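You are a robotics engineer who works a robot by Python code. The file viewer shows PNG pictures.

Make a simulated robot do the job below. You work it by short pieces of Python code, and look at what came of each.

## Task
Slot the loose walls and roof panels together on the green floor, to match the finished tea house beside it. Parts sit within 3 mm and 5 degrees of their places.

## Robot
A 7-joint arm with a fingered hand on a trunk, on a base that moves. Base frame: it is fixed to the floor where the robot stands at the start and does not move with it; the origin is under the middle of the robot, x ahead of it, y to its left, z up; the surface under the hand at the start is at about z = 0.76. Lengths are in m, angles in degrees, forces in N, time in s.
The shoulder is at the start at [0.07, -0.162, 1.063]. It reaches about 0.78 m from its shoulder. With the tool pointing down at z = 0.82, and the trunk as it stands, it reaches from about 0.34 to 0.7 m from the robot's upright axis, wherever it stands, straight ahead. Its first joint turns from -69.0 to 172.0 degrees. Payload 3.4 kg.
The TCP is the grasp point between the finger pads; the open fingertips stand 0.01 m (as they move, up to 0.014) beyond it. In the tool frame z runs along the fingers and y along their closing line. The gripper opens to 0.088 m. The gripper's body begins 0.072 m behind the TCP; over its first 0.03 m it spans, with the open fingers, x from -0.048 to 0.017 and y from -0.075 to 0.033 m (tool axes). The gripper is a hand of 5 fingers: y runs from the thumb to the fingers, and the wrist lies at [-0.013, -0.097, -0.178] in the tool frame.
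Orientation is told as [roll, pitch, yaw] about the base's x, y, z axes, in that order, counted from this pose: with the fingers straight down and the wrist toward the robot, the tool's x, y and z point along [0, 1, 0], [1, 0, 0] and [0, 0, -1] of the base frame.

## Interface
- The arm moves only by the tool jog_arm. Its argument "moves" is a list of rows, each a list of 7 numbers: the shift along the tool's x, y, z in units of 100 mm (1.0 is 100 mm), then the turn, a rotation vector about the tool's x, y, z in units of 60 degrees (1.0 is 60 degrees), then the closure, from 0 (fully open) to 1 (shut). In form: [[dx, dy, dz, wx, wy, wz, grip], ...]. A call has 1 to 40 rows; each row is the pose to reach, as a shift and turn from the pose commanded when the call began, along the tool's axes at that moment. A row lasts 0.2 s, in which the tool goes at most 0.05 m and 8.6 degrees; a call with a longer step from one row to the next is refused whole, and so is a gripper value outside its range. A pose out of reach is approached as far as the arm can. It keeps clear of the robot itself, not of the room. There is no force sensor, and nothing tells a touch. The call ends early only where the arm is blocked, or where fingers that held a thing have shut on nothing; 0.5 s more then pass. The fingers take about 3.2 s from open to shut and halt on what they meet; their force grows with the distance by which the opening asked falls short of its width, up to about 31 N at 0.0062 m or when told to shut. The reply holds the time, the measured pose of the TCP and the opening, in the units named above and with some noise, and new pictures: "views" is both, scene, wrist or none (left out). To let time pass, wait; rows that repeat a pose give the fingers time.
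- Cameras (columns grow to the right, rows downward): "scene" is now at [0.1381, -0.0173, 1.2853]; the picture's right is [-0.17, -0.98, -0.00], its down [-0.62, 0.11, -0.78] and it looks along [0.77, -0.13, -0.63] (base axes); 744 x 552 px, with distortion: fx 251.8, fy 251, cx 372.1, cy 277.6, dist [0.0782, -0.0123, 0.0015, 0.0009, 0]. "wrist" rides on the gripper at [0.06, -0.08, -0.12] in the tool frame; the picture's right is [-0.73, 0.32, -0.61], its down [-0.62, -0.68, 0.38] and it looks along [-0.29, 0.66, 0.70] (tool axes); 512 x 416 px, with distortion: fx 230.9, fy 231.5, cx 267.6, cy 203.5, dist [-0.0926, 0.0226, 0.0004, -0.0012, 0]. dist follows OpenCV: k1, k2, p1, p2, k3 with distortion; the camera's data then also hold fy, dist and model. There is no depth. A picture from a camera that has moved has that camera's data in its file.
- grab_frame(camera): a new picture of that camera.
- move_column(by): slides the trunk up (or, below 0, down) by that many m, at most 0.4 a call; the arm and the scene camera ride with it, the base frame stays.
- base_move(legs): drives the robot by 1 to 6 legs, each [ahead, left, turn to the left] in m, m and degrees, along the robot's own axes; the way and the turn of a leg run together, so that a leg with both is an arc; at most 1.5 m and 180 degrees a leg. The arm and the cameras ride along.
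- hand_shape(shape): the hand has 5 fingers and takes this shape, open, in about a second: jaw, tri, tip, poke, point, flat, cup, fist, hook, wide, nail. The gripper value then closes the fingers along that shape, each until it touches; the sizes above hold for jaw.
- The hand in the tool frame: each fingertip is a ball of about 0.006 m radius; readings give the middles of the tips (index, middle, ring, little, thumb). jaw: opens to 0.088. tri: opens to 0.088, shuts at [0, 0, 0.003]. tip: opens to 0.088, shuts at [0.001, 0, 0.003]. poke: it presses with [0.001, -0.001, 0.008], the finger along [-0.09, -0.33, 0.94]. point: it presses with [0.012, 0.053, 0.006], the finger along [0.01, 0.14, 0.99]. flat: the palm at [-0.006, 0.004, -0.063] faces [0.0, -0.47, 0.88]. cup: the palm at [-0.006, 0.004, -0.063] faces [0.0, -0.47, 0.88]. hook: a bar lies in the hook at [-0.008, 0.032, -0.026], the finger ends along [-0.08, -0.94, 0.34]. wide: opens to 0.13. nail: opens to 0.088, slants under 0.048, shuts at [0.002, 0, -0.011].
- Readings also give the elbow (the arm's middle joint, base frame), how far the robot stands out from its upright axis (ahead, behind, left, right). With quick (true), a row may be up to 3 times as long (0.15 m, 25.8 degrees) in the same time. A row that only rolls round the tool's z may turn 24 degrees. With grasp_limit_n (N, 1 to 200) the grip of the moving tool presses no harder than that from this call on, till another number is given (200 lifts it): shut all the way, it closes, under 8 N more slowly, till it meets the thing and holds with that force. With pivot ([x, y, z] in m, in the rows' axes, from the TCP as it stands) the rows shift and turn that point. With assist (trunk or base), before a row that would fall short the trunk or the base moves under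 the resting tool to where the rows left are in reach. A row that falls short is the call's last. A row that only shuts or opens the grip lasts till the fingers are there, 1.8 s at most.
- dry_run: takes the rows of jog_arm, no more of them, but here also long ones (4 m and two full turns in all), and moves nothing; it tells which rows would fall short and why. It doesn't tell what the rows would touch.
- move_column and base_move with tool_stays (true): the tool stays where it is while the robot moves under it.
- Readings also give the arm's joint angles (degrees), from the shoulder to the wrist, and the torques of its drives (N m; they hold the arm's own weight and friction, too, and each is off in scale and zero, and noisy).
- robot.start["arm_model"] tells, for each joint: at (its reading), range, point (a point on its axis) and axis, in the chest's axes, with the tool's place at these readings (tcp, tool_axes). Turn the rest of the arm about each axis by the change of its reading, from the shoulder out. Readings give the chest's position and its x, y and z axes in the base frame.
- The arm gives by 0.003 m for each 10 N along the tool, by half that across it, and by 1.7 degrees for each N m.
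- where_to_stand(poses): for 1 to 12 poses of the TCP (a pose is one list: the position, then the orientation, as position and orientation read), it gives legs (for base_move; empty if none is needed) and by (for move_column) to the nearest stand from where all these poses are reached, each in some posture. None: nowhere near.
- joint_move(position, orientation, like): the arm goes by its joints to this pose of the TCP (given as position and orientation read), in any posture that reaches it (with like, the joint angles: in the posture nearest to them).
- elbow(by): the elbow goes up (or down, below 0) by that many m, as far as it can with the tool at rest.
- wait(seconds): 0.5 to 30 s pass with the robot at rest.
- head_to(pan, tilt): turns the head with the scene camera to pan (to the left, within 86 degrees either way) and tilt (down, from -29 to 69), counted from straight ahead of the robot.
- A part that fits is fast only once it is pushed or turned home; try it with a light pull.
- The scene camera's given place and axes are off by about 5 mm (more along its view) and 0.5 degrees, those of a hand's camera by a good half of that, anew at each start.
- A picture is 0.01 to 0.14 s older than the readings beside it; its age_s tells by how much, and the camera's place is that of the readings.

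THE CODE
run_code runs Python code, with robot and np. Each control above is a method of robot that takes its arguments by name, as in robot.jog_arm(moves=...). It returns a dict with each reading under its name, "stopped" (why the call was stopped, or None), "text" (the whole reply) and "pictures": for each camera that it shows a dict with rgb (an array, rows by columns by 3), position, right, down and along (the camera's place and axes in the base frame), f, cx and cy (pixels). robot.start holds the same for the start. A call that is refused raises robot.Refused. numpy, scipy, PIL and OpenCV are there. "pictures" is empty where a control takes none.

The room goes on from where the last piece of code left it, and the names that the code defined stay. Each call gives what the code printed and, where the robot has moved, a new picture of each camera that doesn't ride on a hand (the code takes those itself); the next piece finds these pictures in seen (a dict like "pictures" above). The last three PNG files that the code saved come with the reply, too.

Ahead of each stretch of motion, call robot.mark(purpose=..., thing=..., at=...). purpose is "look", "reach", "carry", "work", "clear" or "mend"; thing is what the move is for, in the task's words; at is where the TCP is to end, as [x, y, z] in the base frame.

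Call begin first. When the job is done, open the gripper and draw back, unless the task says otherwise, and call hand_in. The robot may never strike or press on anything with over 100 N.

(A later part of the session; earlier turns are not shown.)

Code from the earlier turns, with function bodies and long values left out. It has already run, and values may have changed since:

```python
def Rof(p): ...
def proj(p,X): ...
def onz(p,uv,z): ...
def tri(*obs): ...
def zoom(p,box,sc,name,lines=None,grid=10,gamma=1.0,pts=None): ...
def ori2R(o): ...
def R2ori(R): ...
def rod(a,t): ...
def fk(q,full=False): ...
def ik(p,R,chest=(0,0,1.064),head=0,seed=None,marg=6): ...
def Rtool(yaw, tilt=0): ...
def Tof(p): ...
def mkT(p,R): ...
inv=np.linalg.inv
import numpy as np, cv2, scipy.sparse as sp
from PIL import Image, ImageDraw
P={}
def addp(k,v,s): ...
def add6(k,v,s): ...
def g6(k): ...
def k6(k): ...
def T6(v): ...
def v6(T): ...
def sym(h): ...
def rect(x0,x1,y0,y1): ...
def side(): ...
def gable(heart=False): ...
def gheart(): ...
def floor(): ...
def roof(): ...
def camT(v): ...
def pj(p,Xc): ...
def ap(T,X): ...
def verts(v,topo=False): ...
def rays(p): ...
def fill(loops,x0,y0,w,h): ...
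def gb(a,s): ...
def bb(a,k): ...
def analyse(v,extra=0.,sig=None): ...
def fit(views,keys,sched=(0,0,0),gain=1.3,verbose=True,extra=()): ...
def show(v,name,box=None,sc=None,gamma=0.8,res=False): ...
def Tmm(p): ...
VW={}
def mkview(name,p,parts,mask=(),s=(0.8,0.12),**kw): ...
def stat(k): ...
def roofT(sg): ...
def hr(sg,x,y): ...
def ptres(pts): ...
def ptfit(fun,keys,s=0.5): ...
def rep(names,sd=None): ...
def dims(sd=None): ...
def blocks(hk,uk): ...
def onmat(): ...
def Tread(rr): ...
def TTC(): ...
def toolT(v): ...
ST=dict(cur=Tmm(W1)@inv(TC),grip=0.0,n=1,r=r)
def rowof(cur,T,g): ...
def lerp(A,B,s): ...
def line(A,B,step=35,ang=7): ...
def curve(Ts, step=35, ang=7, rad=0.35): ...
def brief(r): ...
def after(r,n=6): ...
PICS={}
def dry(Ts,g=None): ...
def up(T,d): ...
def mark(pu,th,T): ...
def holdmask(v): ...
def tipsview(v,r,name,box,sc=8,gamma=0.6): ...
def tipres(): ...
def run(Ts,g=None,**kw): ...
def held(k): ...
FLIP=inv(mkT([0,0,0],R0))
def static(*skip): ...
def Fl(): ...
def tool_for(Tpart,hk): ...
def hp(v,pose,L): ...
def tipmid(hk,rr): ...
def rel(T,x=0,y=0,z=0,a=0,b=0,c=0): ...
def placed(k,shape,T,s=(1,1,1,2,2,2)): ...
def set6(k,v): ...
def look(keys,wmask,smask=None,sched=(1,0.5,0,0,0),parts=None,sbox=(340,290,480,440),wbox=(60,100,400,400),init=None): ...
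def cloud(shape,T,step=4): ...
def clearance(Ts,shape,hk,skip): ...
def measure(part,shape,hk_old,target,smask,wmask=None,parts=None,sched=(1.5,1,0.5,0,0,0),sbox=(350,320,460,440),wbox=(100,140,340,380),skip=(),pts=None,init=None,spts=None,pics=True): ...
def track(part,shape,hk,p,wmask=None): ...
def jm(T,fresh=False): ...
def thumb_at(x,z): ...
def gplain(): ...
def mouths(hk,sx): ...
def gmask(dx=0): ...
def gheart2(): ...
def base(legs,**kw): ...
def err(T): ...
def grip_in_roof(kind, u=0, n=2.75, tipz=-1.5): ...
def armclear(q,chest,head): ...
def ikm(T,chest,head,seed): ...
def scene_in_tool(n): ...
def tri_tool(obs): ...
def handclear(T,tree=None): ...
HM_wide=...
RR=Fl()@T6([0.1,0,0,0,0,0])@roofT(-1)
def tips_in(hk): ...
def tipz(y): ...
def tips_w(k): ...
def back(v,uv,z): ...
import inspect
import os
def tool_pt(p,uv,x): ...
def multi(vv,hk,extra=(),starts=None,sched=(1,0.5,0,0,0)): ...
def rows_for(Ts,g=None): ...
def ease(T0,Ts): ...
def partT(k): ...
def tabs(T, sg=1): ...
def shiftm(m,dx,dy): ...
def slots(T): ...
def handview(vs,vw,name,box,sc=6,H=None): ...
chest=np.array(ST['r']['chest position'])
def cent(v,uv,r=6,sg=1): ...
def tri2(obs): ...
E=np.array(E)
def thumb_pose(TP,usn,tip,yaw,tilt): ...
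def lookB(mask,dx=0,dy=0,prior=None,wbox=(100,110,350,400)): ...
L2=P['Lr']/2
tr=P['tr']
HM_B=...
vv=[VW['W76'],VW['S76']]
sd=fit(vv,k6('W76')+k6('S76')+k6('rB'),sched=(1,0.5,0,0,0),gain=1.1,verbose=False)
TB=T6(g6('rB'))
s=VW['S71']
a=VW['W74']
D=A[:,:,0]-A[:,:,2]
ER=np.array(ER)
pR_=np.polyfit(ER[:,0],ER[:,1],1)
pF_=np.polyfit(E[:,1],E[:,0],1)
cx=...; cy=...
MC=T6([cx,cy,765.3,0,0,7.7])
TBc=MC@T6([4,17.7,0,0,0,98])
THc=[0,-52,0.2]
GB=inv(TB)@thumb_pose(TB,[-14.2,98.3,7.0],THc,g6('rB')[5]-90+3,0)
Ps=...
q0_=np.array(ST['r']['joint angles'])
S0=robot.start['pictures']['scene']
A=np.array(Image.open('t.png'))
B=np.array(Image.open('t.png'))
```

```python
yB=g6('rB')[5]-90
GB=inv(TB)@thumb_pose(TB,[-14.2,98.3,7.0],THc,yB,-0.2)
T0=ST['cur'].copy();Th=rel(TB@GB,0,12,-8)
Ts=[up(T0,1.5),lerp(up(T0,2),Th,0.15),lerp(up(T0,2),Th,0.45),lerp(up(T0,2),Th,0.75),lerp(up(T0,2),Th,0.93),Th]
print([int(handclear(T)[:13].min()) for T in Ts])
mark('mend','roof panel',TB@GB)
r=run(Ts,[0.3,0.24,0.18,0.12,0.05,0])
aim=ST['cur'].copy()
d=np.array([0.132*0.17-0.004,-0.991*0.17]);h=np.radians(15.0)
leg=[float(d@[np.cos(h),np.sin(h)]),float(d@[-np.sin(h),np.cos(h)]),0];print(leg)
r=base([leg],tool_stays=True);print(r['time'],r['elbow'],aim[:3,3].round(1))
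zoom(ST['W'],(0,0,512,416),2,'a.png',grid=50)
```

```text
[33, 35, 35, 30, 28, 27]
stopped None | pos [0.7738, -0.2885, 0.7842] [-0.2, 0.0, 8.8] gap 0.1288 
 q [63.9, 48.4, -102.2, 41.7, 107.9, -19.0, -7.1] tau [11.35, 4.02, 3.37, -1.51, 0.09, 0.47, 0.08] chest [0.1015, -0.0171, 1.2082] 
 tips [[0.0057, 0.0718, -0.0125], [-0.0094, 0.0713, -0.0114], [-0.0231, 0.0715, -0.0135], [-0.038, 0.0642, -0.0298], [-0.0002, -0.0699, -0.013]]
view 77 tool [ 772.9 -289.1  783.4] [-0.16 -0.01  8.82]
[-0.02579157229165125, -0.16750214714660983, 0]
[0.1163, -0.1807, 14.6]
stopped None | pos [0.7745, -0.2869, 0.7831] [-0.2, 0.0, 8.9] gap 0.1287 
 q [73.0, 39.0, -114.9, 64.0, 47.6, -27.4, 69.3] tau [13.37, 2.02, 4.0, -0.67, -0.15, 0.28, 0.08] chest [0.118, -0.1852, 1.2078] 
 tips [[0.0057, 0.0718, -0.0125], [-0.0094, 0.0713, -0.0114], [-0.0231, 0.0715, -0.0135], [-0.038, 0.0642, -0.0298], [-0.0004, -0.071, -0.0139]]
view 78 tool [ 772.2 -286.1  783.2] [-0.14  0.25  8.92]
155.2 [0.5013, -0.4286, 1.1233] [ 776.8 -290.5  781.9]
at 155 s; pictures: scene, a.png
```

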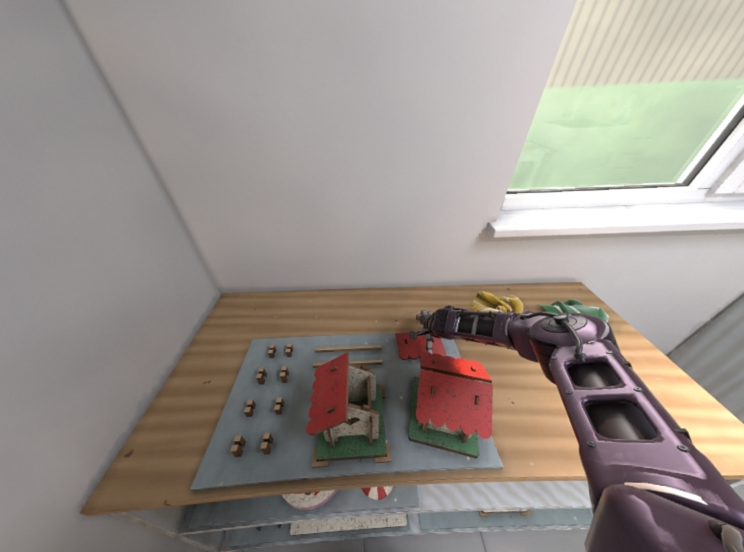

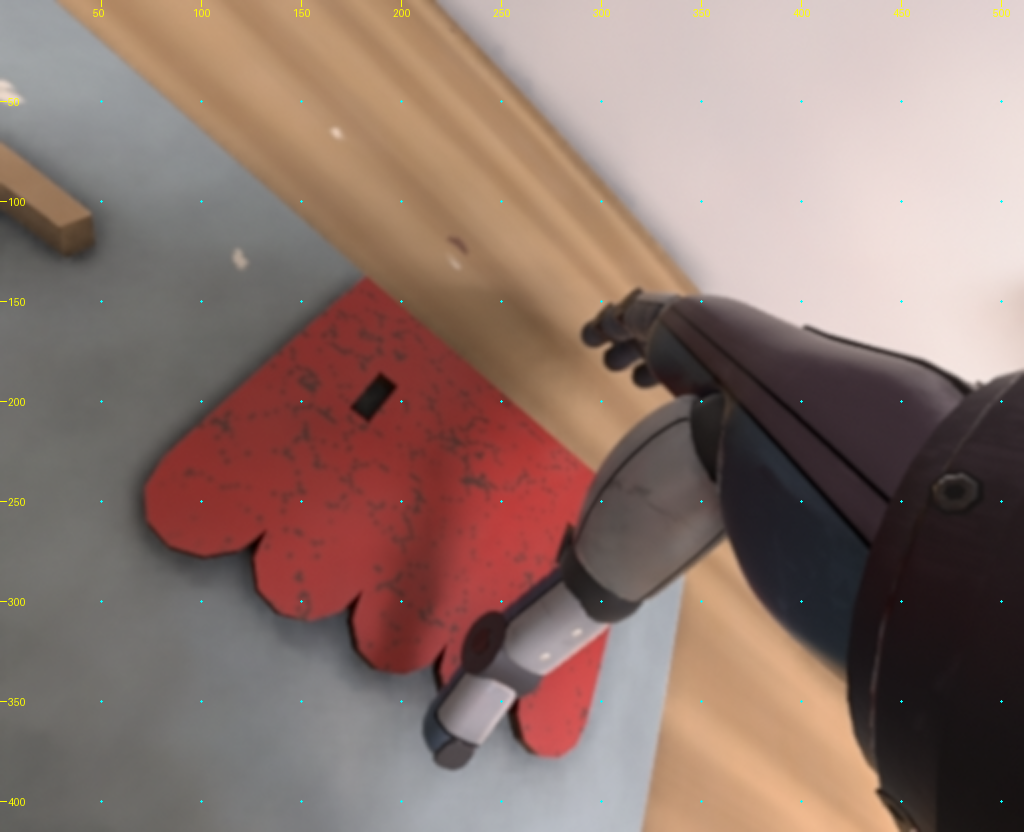

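```python
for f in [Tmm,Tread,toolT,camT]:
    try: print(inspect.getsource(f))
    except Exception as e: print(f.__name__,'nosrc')
smC=[(412,322),(416,305),(470,302),(600,310),(744,450),(744,552),(580,552),(535,362),(490,343),(436,342),(434,358),(424,358),(424,340),(406,342),(406,328)]
s=mkview('S78',ST['S'],static(),[smC],s=(8,.6))
fit([s],k6('S78')[:3],sched=(4,3,2,2,1,1),gain=1.4,verbose=False);fit([s],k6('S78'),sched=(1,0.5,0,0,0),gain=1.2,verbose=False);print(g6('S78').round(2),analyse(s)['rms'])
show(s,'b.png',box=(290,300,510,480),sc=5)
v=mkview('W78',ST['W'],static(),[HM_wide],s=(8,.4))
pts=[((L2,0,tr),(182.5,138)),((P['gs'],P['rd'],tr),(186.3,198.3)),((42.6,84.66,tr),(133,264)),((14.2,84.66,tr),(180,294.5))]
ptfit(lambda:hp(v,lambda v:T6(g6('rB')),pts),k6('W78'),s=0.4);fit([v],k6('W78'),sched=(1,0.5,0,0,0),gain=1.2,verbose=False);print(g6('W78').round(2),analyse(v)['rms'])
ST['cur']=toolT(v);tips_w('rB');print(v6(inv(TB)@ST['cur']).round(2),handclear(ST['cur'])[:7].round())
show(v,'a.png',box=(60,110,350,400),sc=3)
print('world shift S',v6(camT(s)@inv(s['T']@T6(g6('scene')))).round(2),'before',v6(camT(VW['S76'])@inv(VW['S76']['T']@T6(g6('scene')))).round(2))
```

```text
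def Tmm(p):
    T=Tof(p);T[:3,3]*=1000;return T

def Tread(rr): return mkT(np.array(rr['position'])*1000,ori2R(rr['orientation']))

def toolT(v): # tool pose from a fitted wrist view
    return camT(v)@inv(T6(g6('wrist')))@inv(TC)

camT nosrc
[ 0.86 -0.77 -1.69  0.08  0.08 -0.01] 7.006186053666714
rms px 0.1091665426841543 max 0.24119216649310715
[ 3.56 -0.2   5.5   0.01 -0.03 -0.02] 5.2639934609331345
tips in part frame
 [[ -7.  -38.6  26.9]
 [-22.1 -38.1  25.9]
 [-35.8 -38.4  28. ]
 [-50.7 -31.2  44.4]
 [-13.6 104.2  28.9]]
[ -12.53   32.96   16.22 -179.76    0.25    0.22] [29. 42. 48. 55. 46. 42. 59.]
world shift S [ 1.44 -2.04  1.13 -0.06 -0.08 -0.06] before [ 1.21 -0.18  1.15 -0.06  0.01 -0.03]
at 155 s; pictures: b.png, a.png
```

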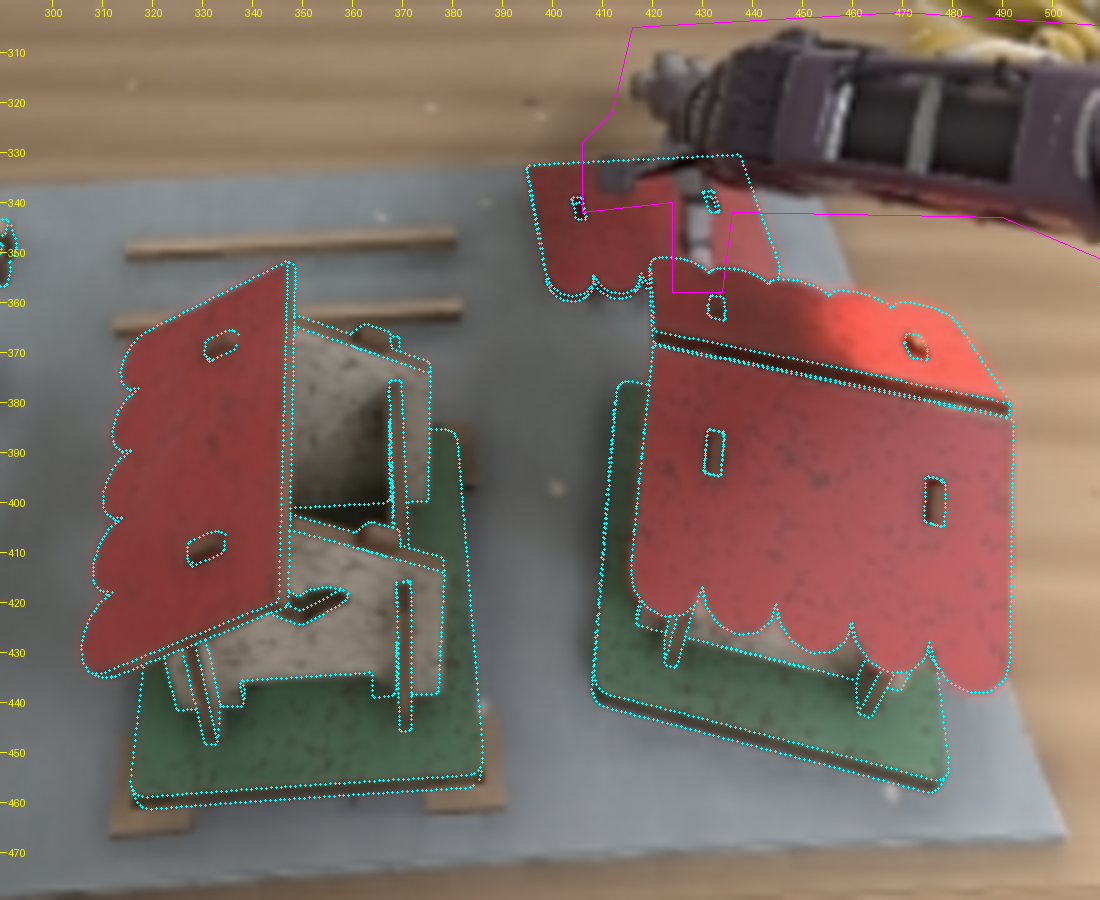

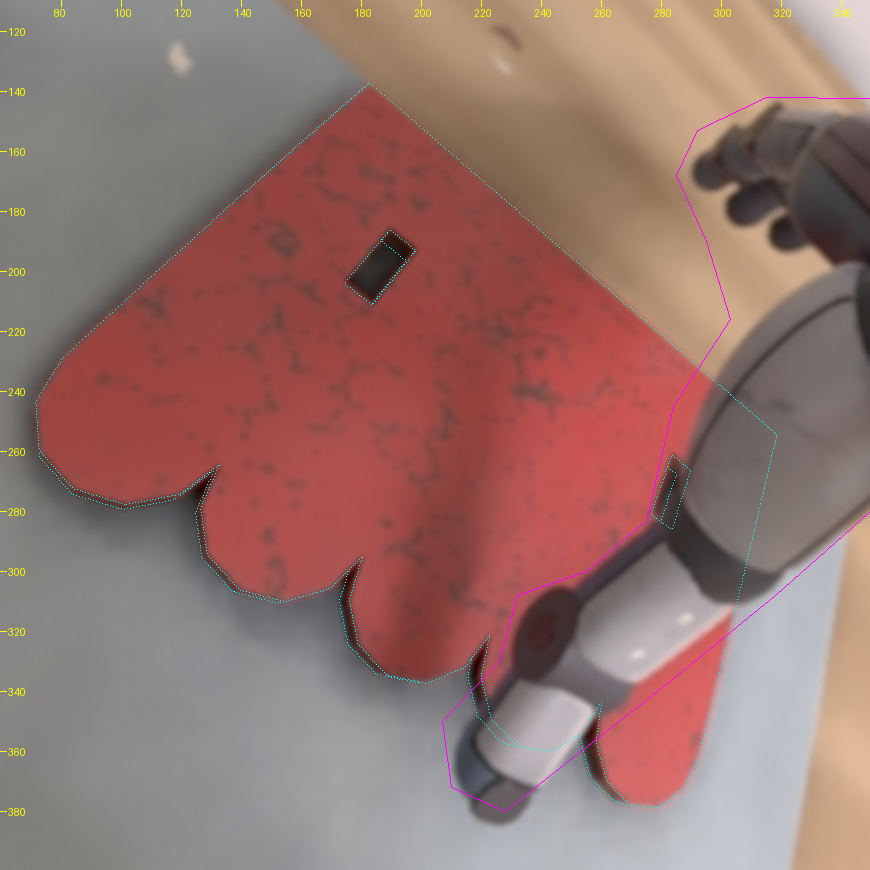

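```python
GB=inv(TB)@thumb_pose(TB,[-14.0,98.3,7.3],THc,yB,-0.1)
T0=ST['cur'].copy();Tg=TB@GB;gB=g6('rB').copy();print(handclear(Tg)[:7].round())
mark('reach','roof panel',Tg)
r=run([lerp(T0,Tg,0.4),lerp(T0,Tg,0.8),Tg,Tg,Tg],[0.06,0.12,0.17,0.31,0.31],grasp_limit_n=5)
def lookC(mask,dx=0,dy=0,prior=None,wbox=(60,110,350,400),sig=(4,4,0.3,0.3,0.3,4)):
    if prior is not None: add6('rB',prior,list(sig))
    prev=[k for k in VW if k[0]=='W'][-1]
    look(['rB'],mask,shiftm(smC,dx,dy),init=g6(prev),wbox=wbox,sbox=(380,290,510,400))
    tips_w('rB');print(v6(inv(T6(g6('rB')))@ST['cur']).round(2),handclear(ST['cur'])[:7].round(1))
lookC(HM_B,0,3,prior=gB)
```

```text
[15. 27. 33. 41. 33. 28. 46.]
stopped None | pos [0.7589, -0.2885, 0.7769] [-0.2, 0.0, 8.9] gap 0.086 
 q [71.3, 40.8, -113.3, 67.5, 42.3, -28.9, 73.1] tau [12.75, 2.16, 3.69, -0.66, -0.16, 0.12, 0.1] chest [0.119, -0.1846, 1.2081] 
 tips [[0.0055, 0.0521, 0.0013], [-0.0093, 0.053, 0.0017], [-0.0231, 0.0513, -0.0008], [-0.0367, 0.0473, -0.0157], [-0.0008, -0.0478, 0.0015]]
view 79 tool [ 759.3 -288.1  775.7] [-0.17  0.19  8.9 ]
0 [5.1, 7.0] max step S79.0 0.09
W79 [ 3.6   0.66  4.24 -0.05  0.01  0.04] [0.53 0.56 0.51 0.17 0.17 0.17]
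S79 [ 0.83 -1.12 -1.24  0.05  0.09 -0.01] [0.39 0.35 0.26 0.03 0.03 0.02]
rB [ 809.79 -271.77  765.46   -0.04   -0.06   98.35] [0.54 0.39 0.3  0.17 0.17 0.19]
tool [ 763.36 -291.89  774.7 ] [-0.16  0.21  8.85] cmd-tool [-3.89  2.9   1.24]
tips in part frame
 [[ -7.7  -2.9   6.2]
 [-22.5  -3.9   5.9]
 [-36.3  -2.3   8.5]
 [-49.9   1.5  23.4]
 [-14.9  97.    6.5]]
[ -13.15   48.85    9.28 -179.75    0.22    0.5 ] [14.1 25.9 32.1 40.  32.4 26.8 44.3]
at 158 s; pictures: scene, a.png, b.png
```

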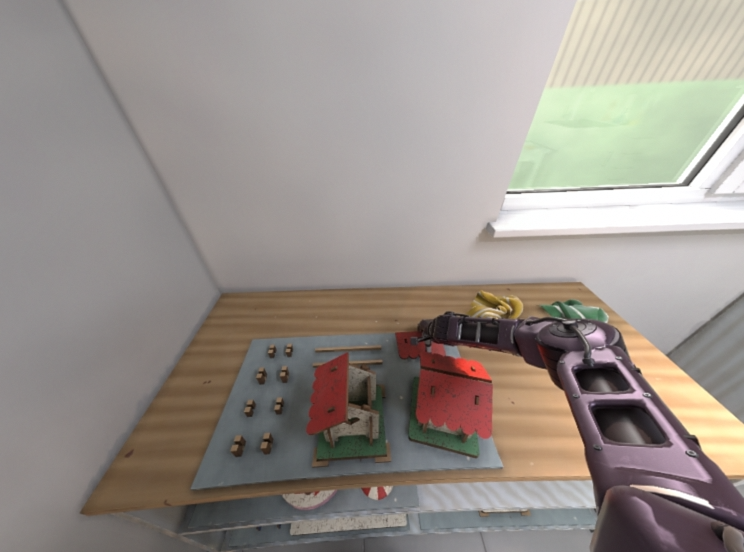

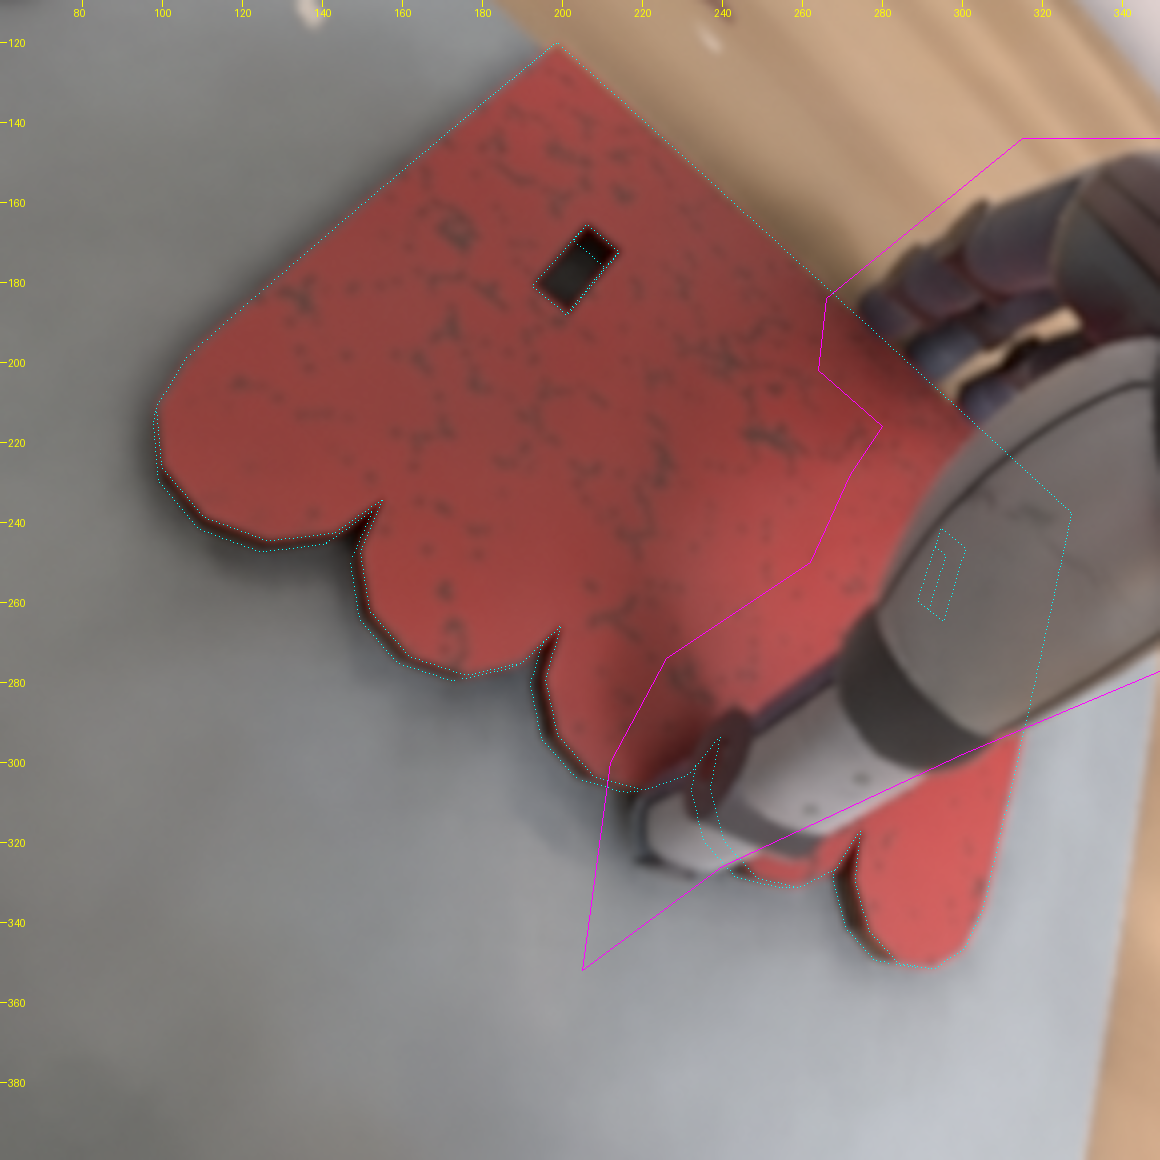

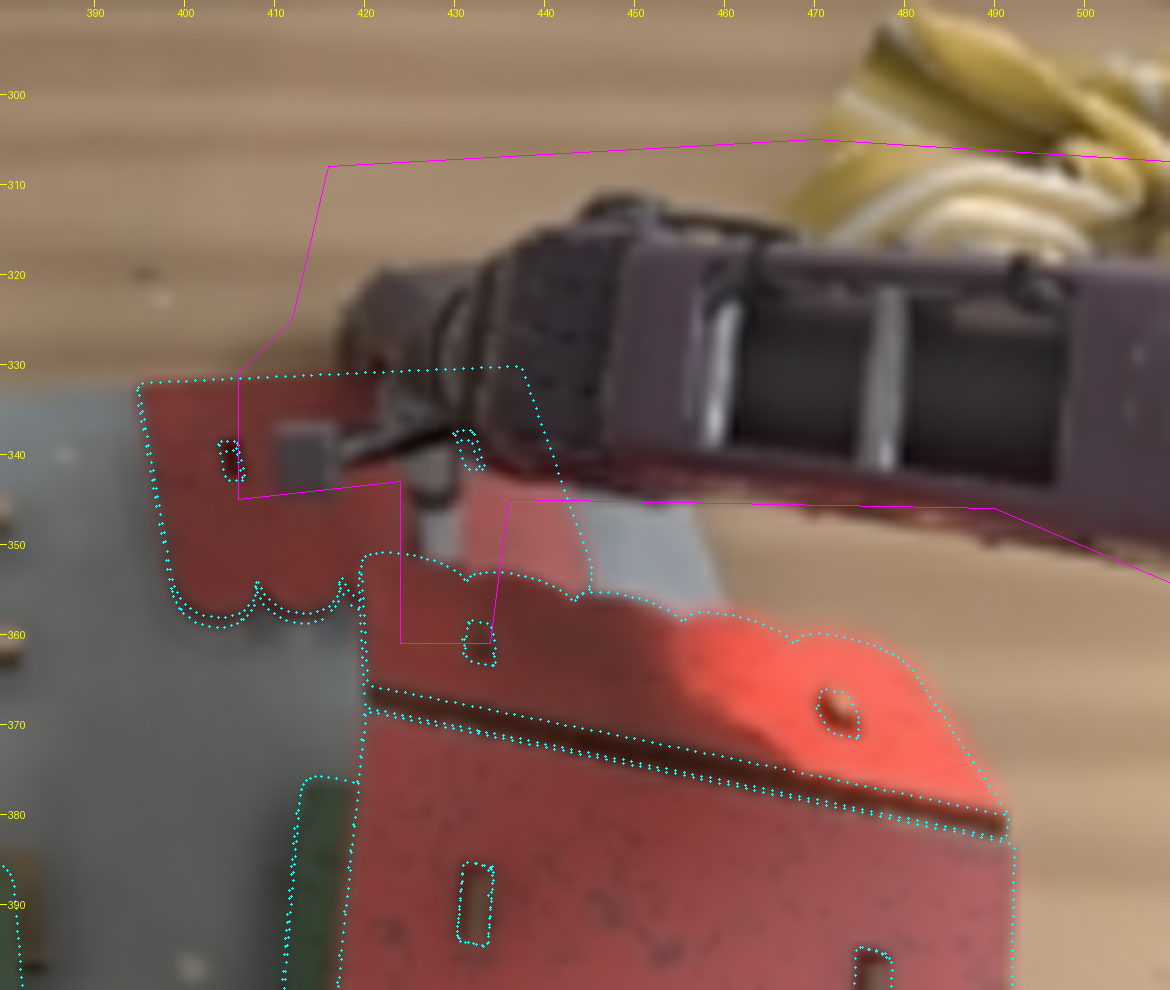

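```python
T0=ST['cur'].copy();TB=T6(g6('rB'));G=inv(TB)@T0
gc=v6(TBc);gc[2:5]=g6('rB')[2:5];gc[2]-=0.3;TBe=T6(gc)
Ts=ease(T0,curve([T0,rel(TB,-12,-7,0)@G,rel(TB,-55,-9,-0.15,0,0,2)@G,TBe@G],step=13,ang=2))
print(len(Ts),[int(handclear(T)[:13].min()) for T in Ts])
t=robot.dry_run(moves=rows_for(Ts+[up(Ts[-1],-8)]))['text'];print(t)
if t.startswith('every row'):
    mark('work','roof panel',Ts[-1])
    r=run(Ts);print(r['elbow'])
    lookC(HM_B,28,-4,prior=gc,sig=(6,6,0.5,1,1,4))
    zoom(ST['W'],(0,0,512,416),2,'c.png',grid=50)
```

```text
11 [13, 14, 15, 16, 20, 22, 24, 25, 27, 29, 29]
every row is in reach
fingertips at the last pose, as now bent (base frame): [[0.832, -0.371, 0.767], [0.837, -0.384, 0.767], [0.839, -0.398, 0.769], [0.838, -0.412, 0.784], [0.737, -0.404, 0.766]]
stopped None | pos [0.7842, -0.3893, 0.7766] [-0.3, -0.2, 16.2] gap 0.0899 
 q [69.1, 45.8, -113.6, 50.5, 100.2, -13.9, 5.1] tau [10.56, 4.01, 2.67, -1.8, -0.08, 0.2, 0.02] chest [0.119, -0.1847, 1.2084] 
 tips [[0.0056, 0.0517, 0.0021], [-0.0089, 0.0516, 0.002], [-0.0231, 0.0518, -0.0008], [-0.0359, 0.0453, -0.0141], [0.0004, -0.0499, 0.0023]]
view 80 tool [ 785.4 -389.7  777.2] [-0.14 -0.13 16.21]
[0.4846, -0.4609, 1.113]
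0 [6.6, 7.2] max step S80.0 0.1
W80 [ 1.72  3.31  3.42 -0.08  0.02  0.01] [0.6  0.71 0.76 0.19 0.19 0.18]
S80 [ 0.69 -1.03 -1.42  0.06  0.09 -0.03] [0.39 0.35 0.25 0.03 0.03 0.02]
rB [ 828.73 -367.19  765.37   -0.22   -0.39  106.47] [0.75 0.47 0.48 0.21 0.2  0.19]
tool [ 787.07 -393.92  774.53] [-0.17 -0.08 16.14] cmd-tool [-5.63  4.44  0.86]
tips in part frame
 [[ -9.   -3.9   5.7]
 [-23.5  -3.7   5.9]
 [-37.7  -3.9   8.8]
 [-50.3   2.7  22.3]
 [-13.6  97.7   5.8]]
[ -13.76   47.49    9.44 -179.86    0.57   -0.32] [30.1 52.8 62.5 71.7 62.2 66.5 85.9]
at 160 s; pictures: scene, a.png, b.png, c.png
```

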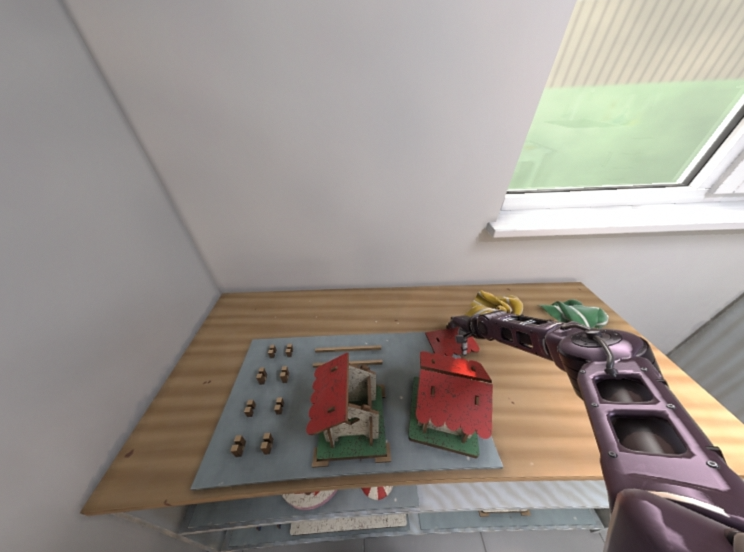

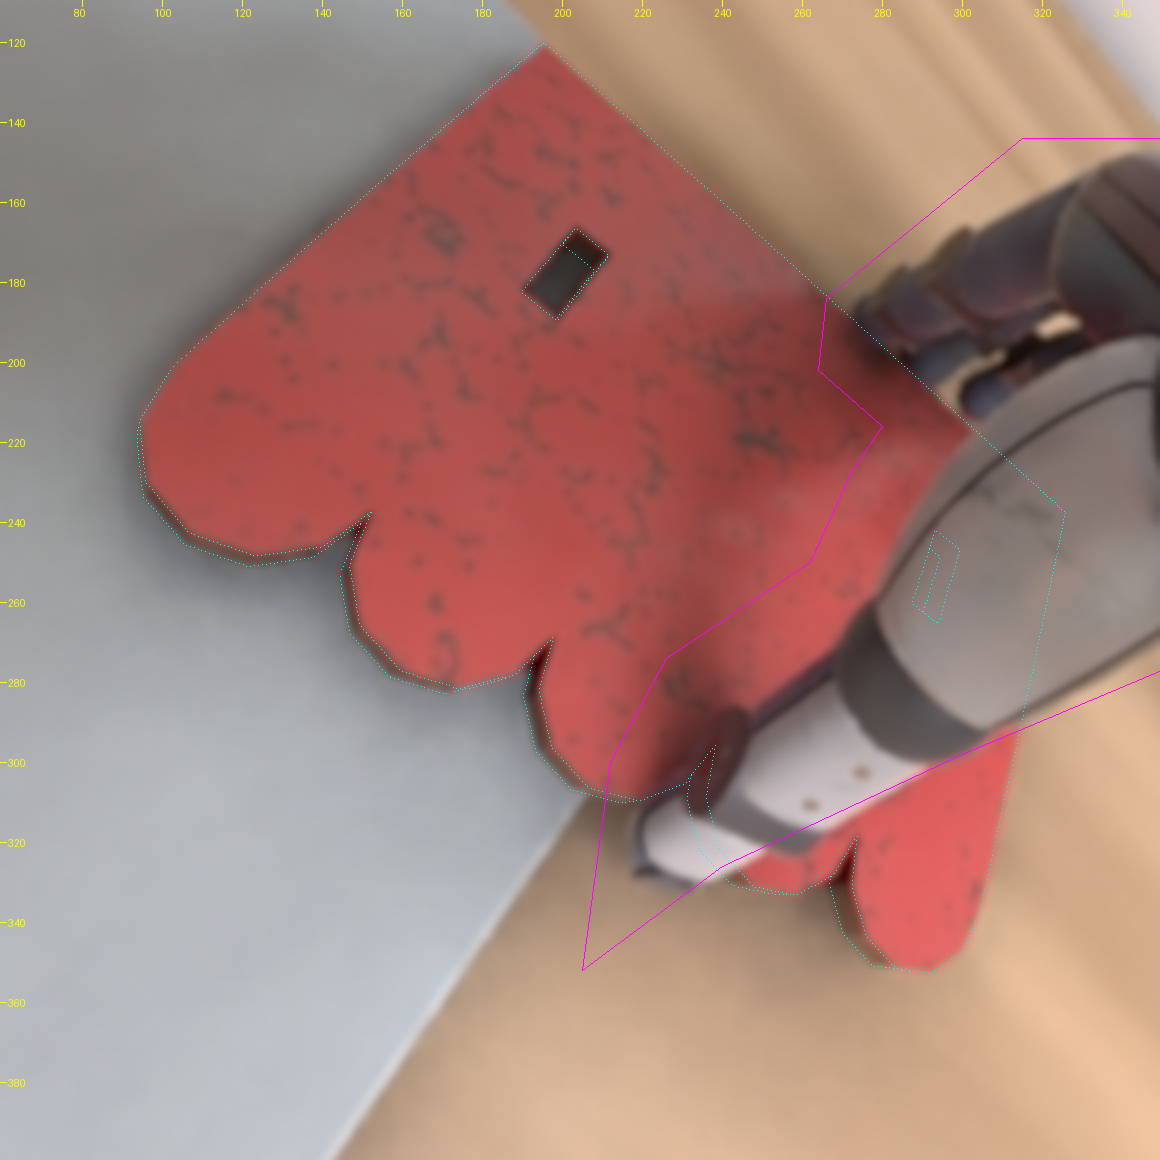

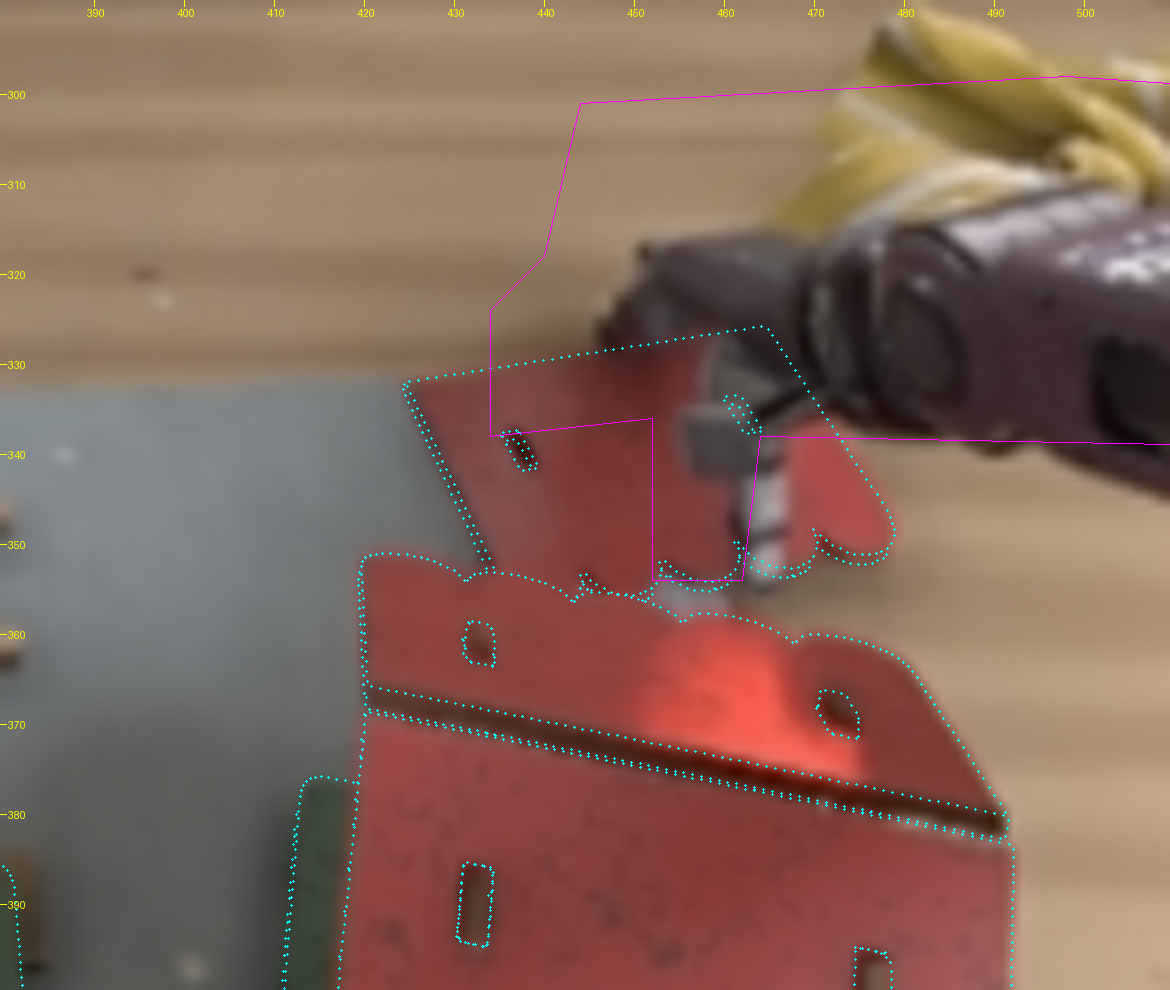

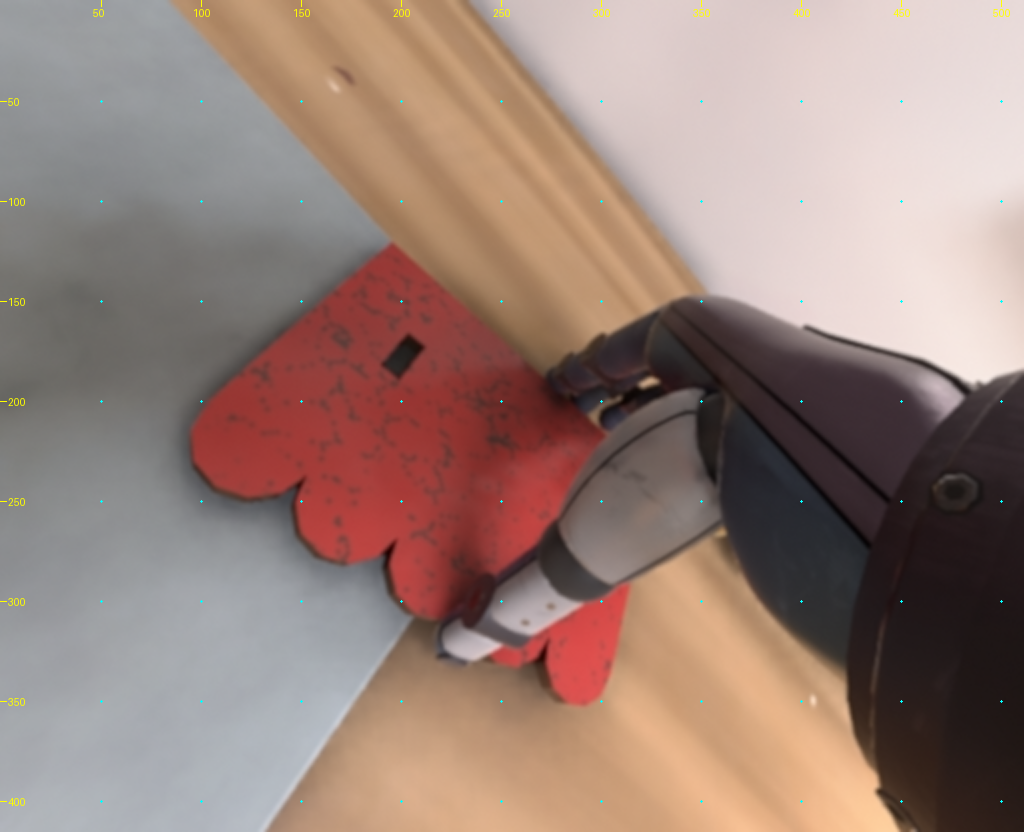

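```python
T0=ST['cur'].copy();gB=g6('rB').copy();TB=T6(gB)
print('edge',[ap(inv(TB),np.array(back(VW['W80'],uv,765.2)).reshape(1,3)).round(1) for uv in[(204,309),(141,398)]])
Tg=thumb_pose(TB,[-14.2,98.3,1.0],[0,-51.5,0.8],gB[5]-90+3,1.4)
print(v6(inv(TB)@Tg).round(1),handclear(Tg)[:7].round())
mark('reach','roof panel',Tg)
r=run([T0,lerp(T0,Tg,0.6),Tg,Tg,Tg],[0.17,0.17,0.17,0.31,0.31],grasp_limit_n=7)
lookC(HM_B,33,-2,prior=np.r_[gB[:2],765.3,0,0,gB[5]],sig=(4,4,0.5,1,2,4))
```

```text
edge [array([[-1.2, 99.2,  0.2]]), array([[  6. , 142.6,   0.3]])]
[-11.   46.7   4.3 178.8   0.4   3. ] [23. 48. 57. 68. 58. 65. 86.]
stopped None | pos [0.7841, -0.3884, 0.7708] [0.1, -1.5, 19.5] gap 0.0855 
 q [64.3, 45.9, -104.7, 48.2, 106.4, -15.0, -9.4] tau [11.38, 3.13, 3.35, -0.95, 0.02, 0.38, 0.14] chest [0.1194, -0.1849, 1.2083] 
 tips [[0.0054, 0.0513, 0.0013], [-0.0088, 0.0508, 0.0017], [-0.0235, 0.0487, -0.0001], [-0.0359, 0.0453, -0.0141], [0.0004, -0.0507, 0.0007]]
view 81 tool [ 783.  -387.7  772.4] [ 0.11 -1.36 19.44]
0 [5.9, 7.6] max step S81.0 0.09
W81 [ 2.33  2.91  5.64 -0.09  0.01  0.02] [0.58 0.65 0.71 0.19 0.19 0.18]
S81 [ 0.76 -1.1  -1.41  0.05  0.09 -0.02] [0.39 0.35 0.25 0.03 0.03 0.02]
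rB [ 828.83 -366.83  765.6    -0.35   -0.67  106.99] [0.65 0.44 0.48 0.2  0.2  0.19]
tool [ 787.04 -391.83  768.72] [ 0.09 -1.31 19.37] cmd-tool [-5.59  5.31  1.59]
tips in part frame
 [[ -4.7  -3.5   1.5]
 [-18.9  -3.6   1.3]
 [-33.6  -2.1   3.2]
 [-46.    1.   17.2]
 [-13.9  98.2   0.5]]
[-11.66  47.25   3.55 179.07   0.57   2.39] [23.3 48.3 57.3 67.8 58.7 64.9 86. ]
at 164 s; pictures: scene, a.png, b.png
```

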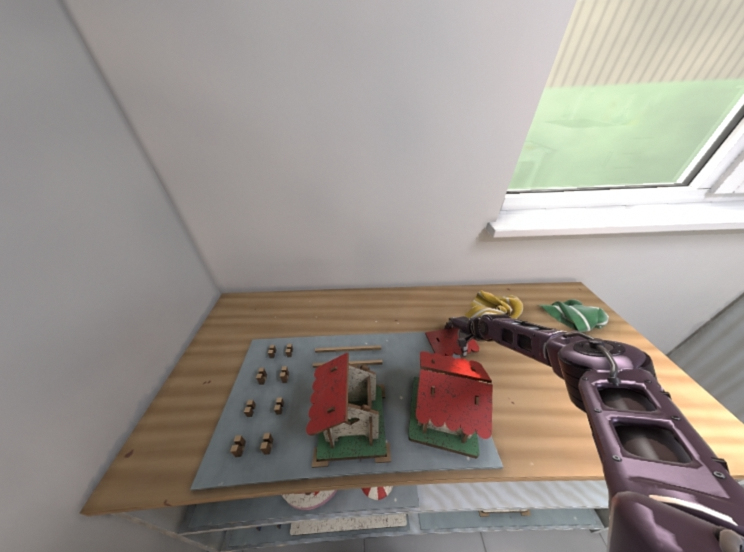

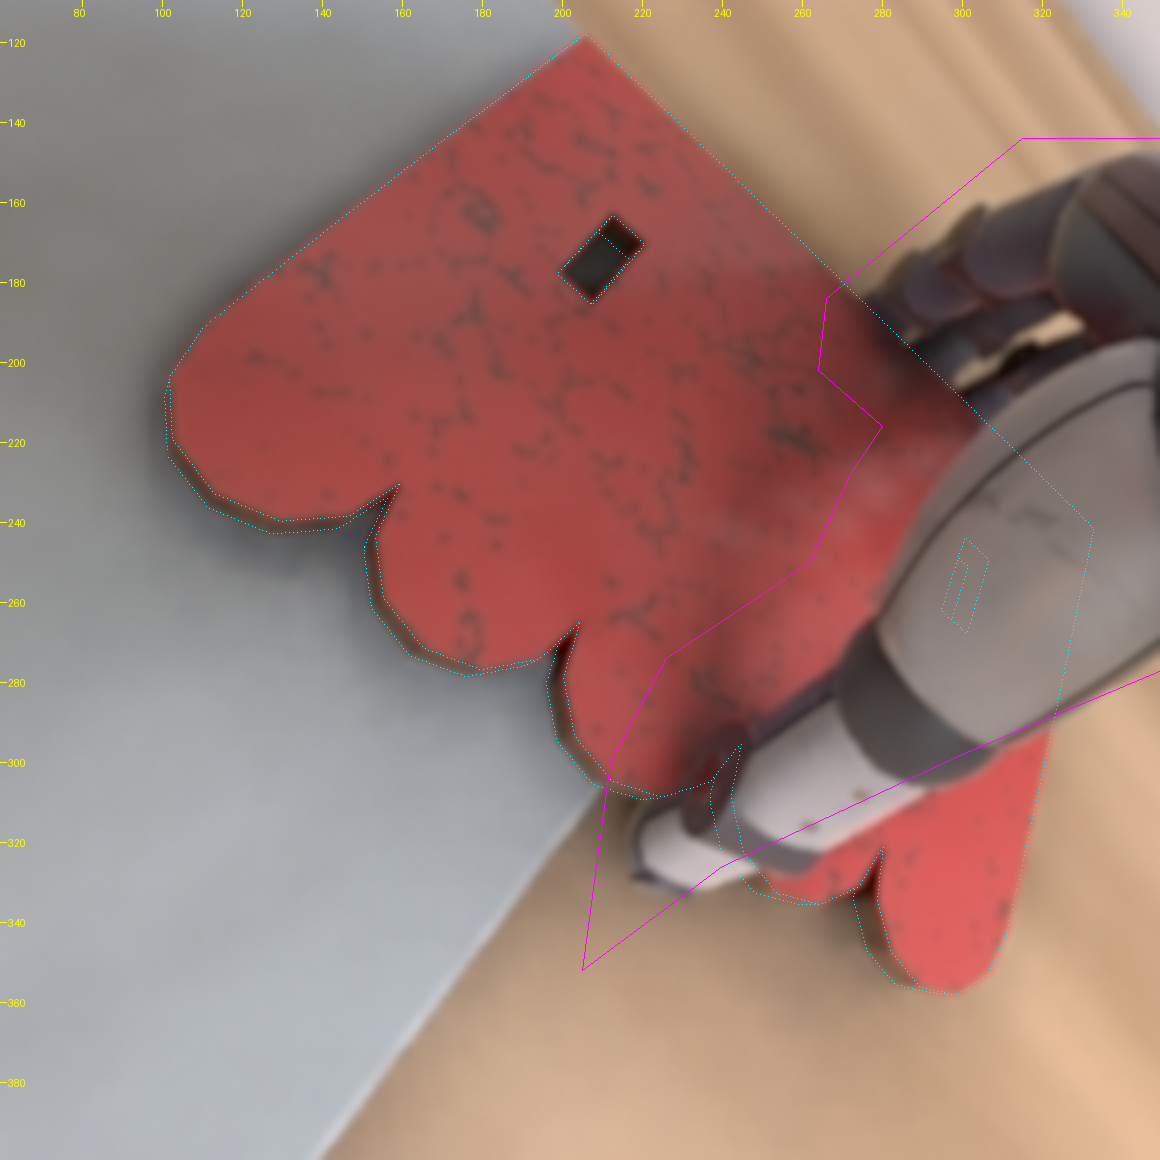

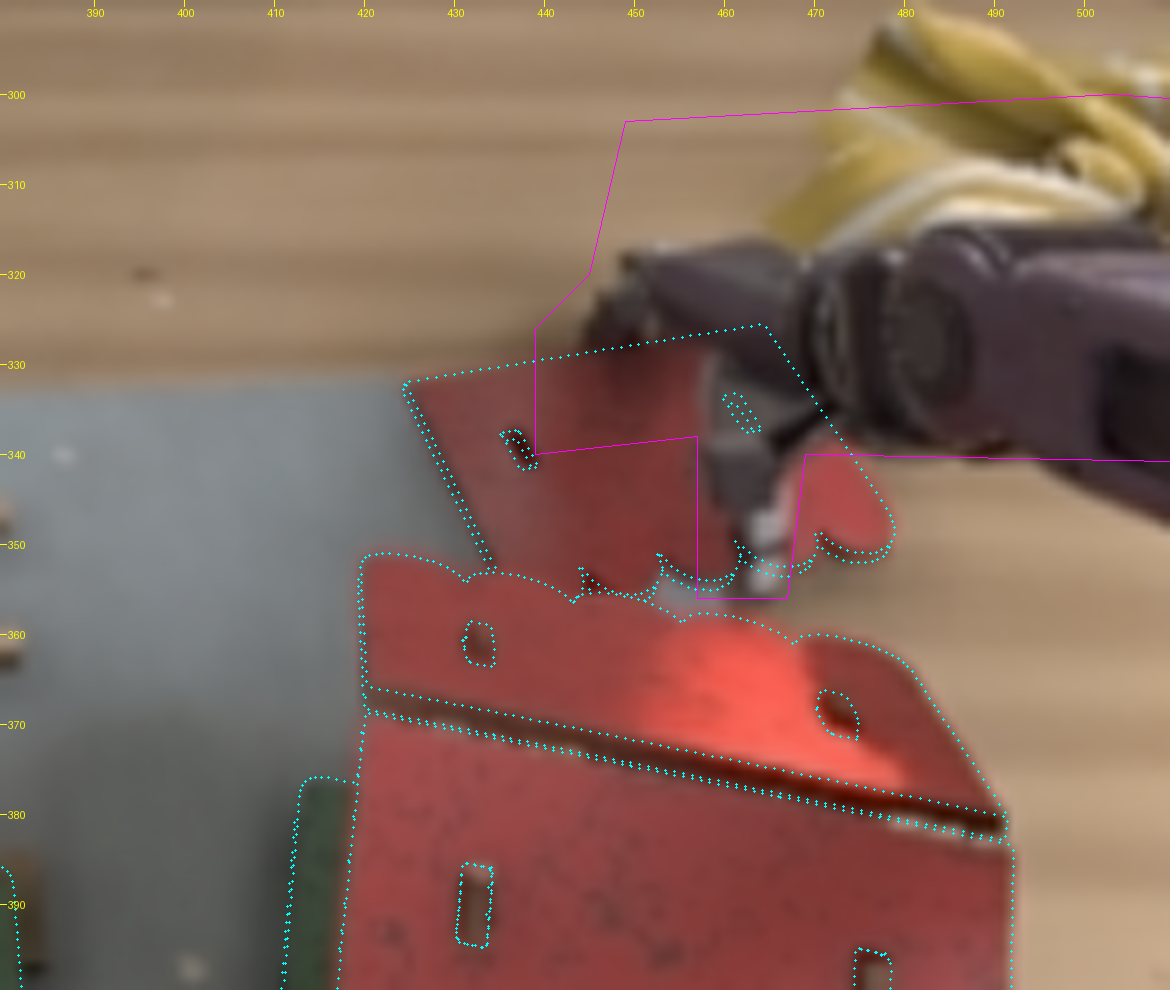

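```python
add6('hB',v6(inv(ST['cur'])@T6(g6('rB'))@inv(FLIP)),[4]*6);print(g6('hB').round(2))
T0=ST['cur'].copy();Tg=up(T0,12);W0=ST['W']
mark('carry','roof panel',tool_for(RR,'hB'))
r=run([up(T0,2),up(T0,5),up(T0,9),Tg],[0.34]*4)
HM_B=[(212,338),(214,305),(226,284),(262,255),(272,228),(282,212),(272,196),(272,180),(315,144),(512,144),(512,416),(430,416),(362,272),(300,308),(240,338)]
hk=measure('rB',roof,'hB',T6(g6('rB')),shiftm(smC,34,-4),wmask=HM_B,wbox=(60,110,350,400),sbox=(380,290,510,400));tips_in(hk)
```

```text
[  9.72  47.63   4.23  -0.53   0.95 -87.61]
stopped None | pos [0.7843, -0.3867, 0.784] [0.0, -1.6, 19.5] gap 0.0893 
 q [67.5, 47.5, -108.3, 51.9, 102.8, -14.6, -3.5] tau [11.92, 3.93, 4.22, -1.18, 0.07, 0.54, 0.04] chest [0.1194, -0.185, 1.2083] 
 tips [[0.0051, 0.0516, 0.0008], [-0.0089, 0.0514, 0.0029], [-0.0229, 0.0495, 0.0], [-0.0363, 0.0456, -0.0148], [-0.0003, -0.052, 0.001]]
view 82 tool [ 783.  -386.9  784. ] [ 0.   -1.39 19.48]
0 [8.6, 7.5] max step h82_.3 0.2
W82 [ 2.24  1.08 -0.86  0.    0.01 -0.11] [0.61 0.85 2.28 0.2  0.19 0.18]
S82 [ 0.78 -1.18 -1.28  0.05  0.09 -0.02] [0.39 0.35 0.25 0.03 0.03 0.02]
h82_ [  9.28  48.15   3.76   4.78  -0.37 -87.66] [0.06 0.04 0.14 0.1  0.13 0.04]
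part vs target [ 3.72  2.33 17.35 -1.39  5.48  0.12] cmd-tool [-1.67  2.53 -3.28]
tips in part frame
 [[ -4.7  -3.3   1. ]
 [-18.4  -3.7  -2.2]
 [-32.7  -2.4  -0.5]
 [-47.4   0.9  13.2]
 [-14.3  99.9   0.7]]
at 165 s; pictures: scene, a.png, b.png
```

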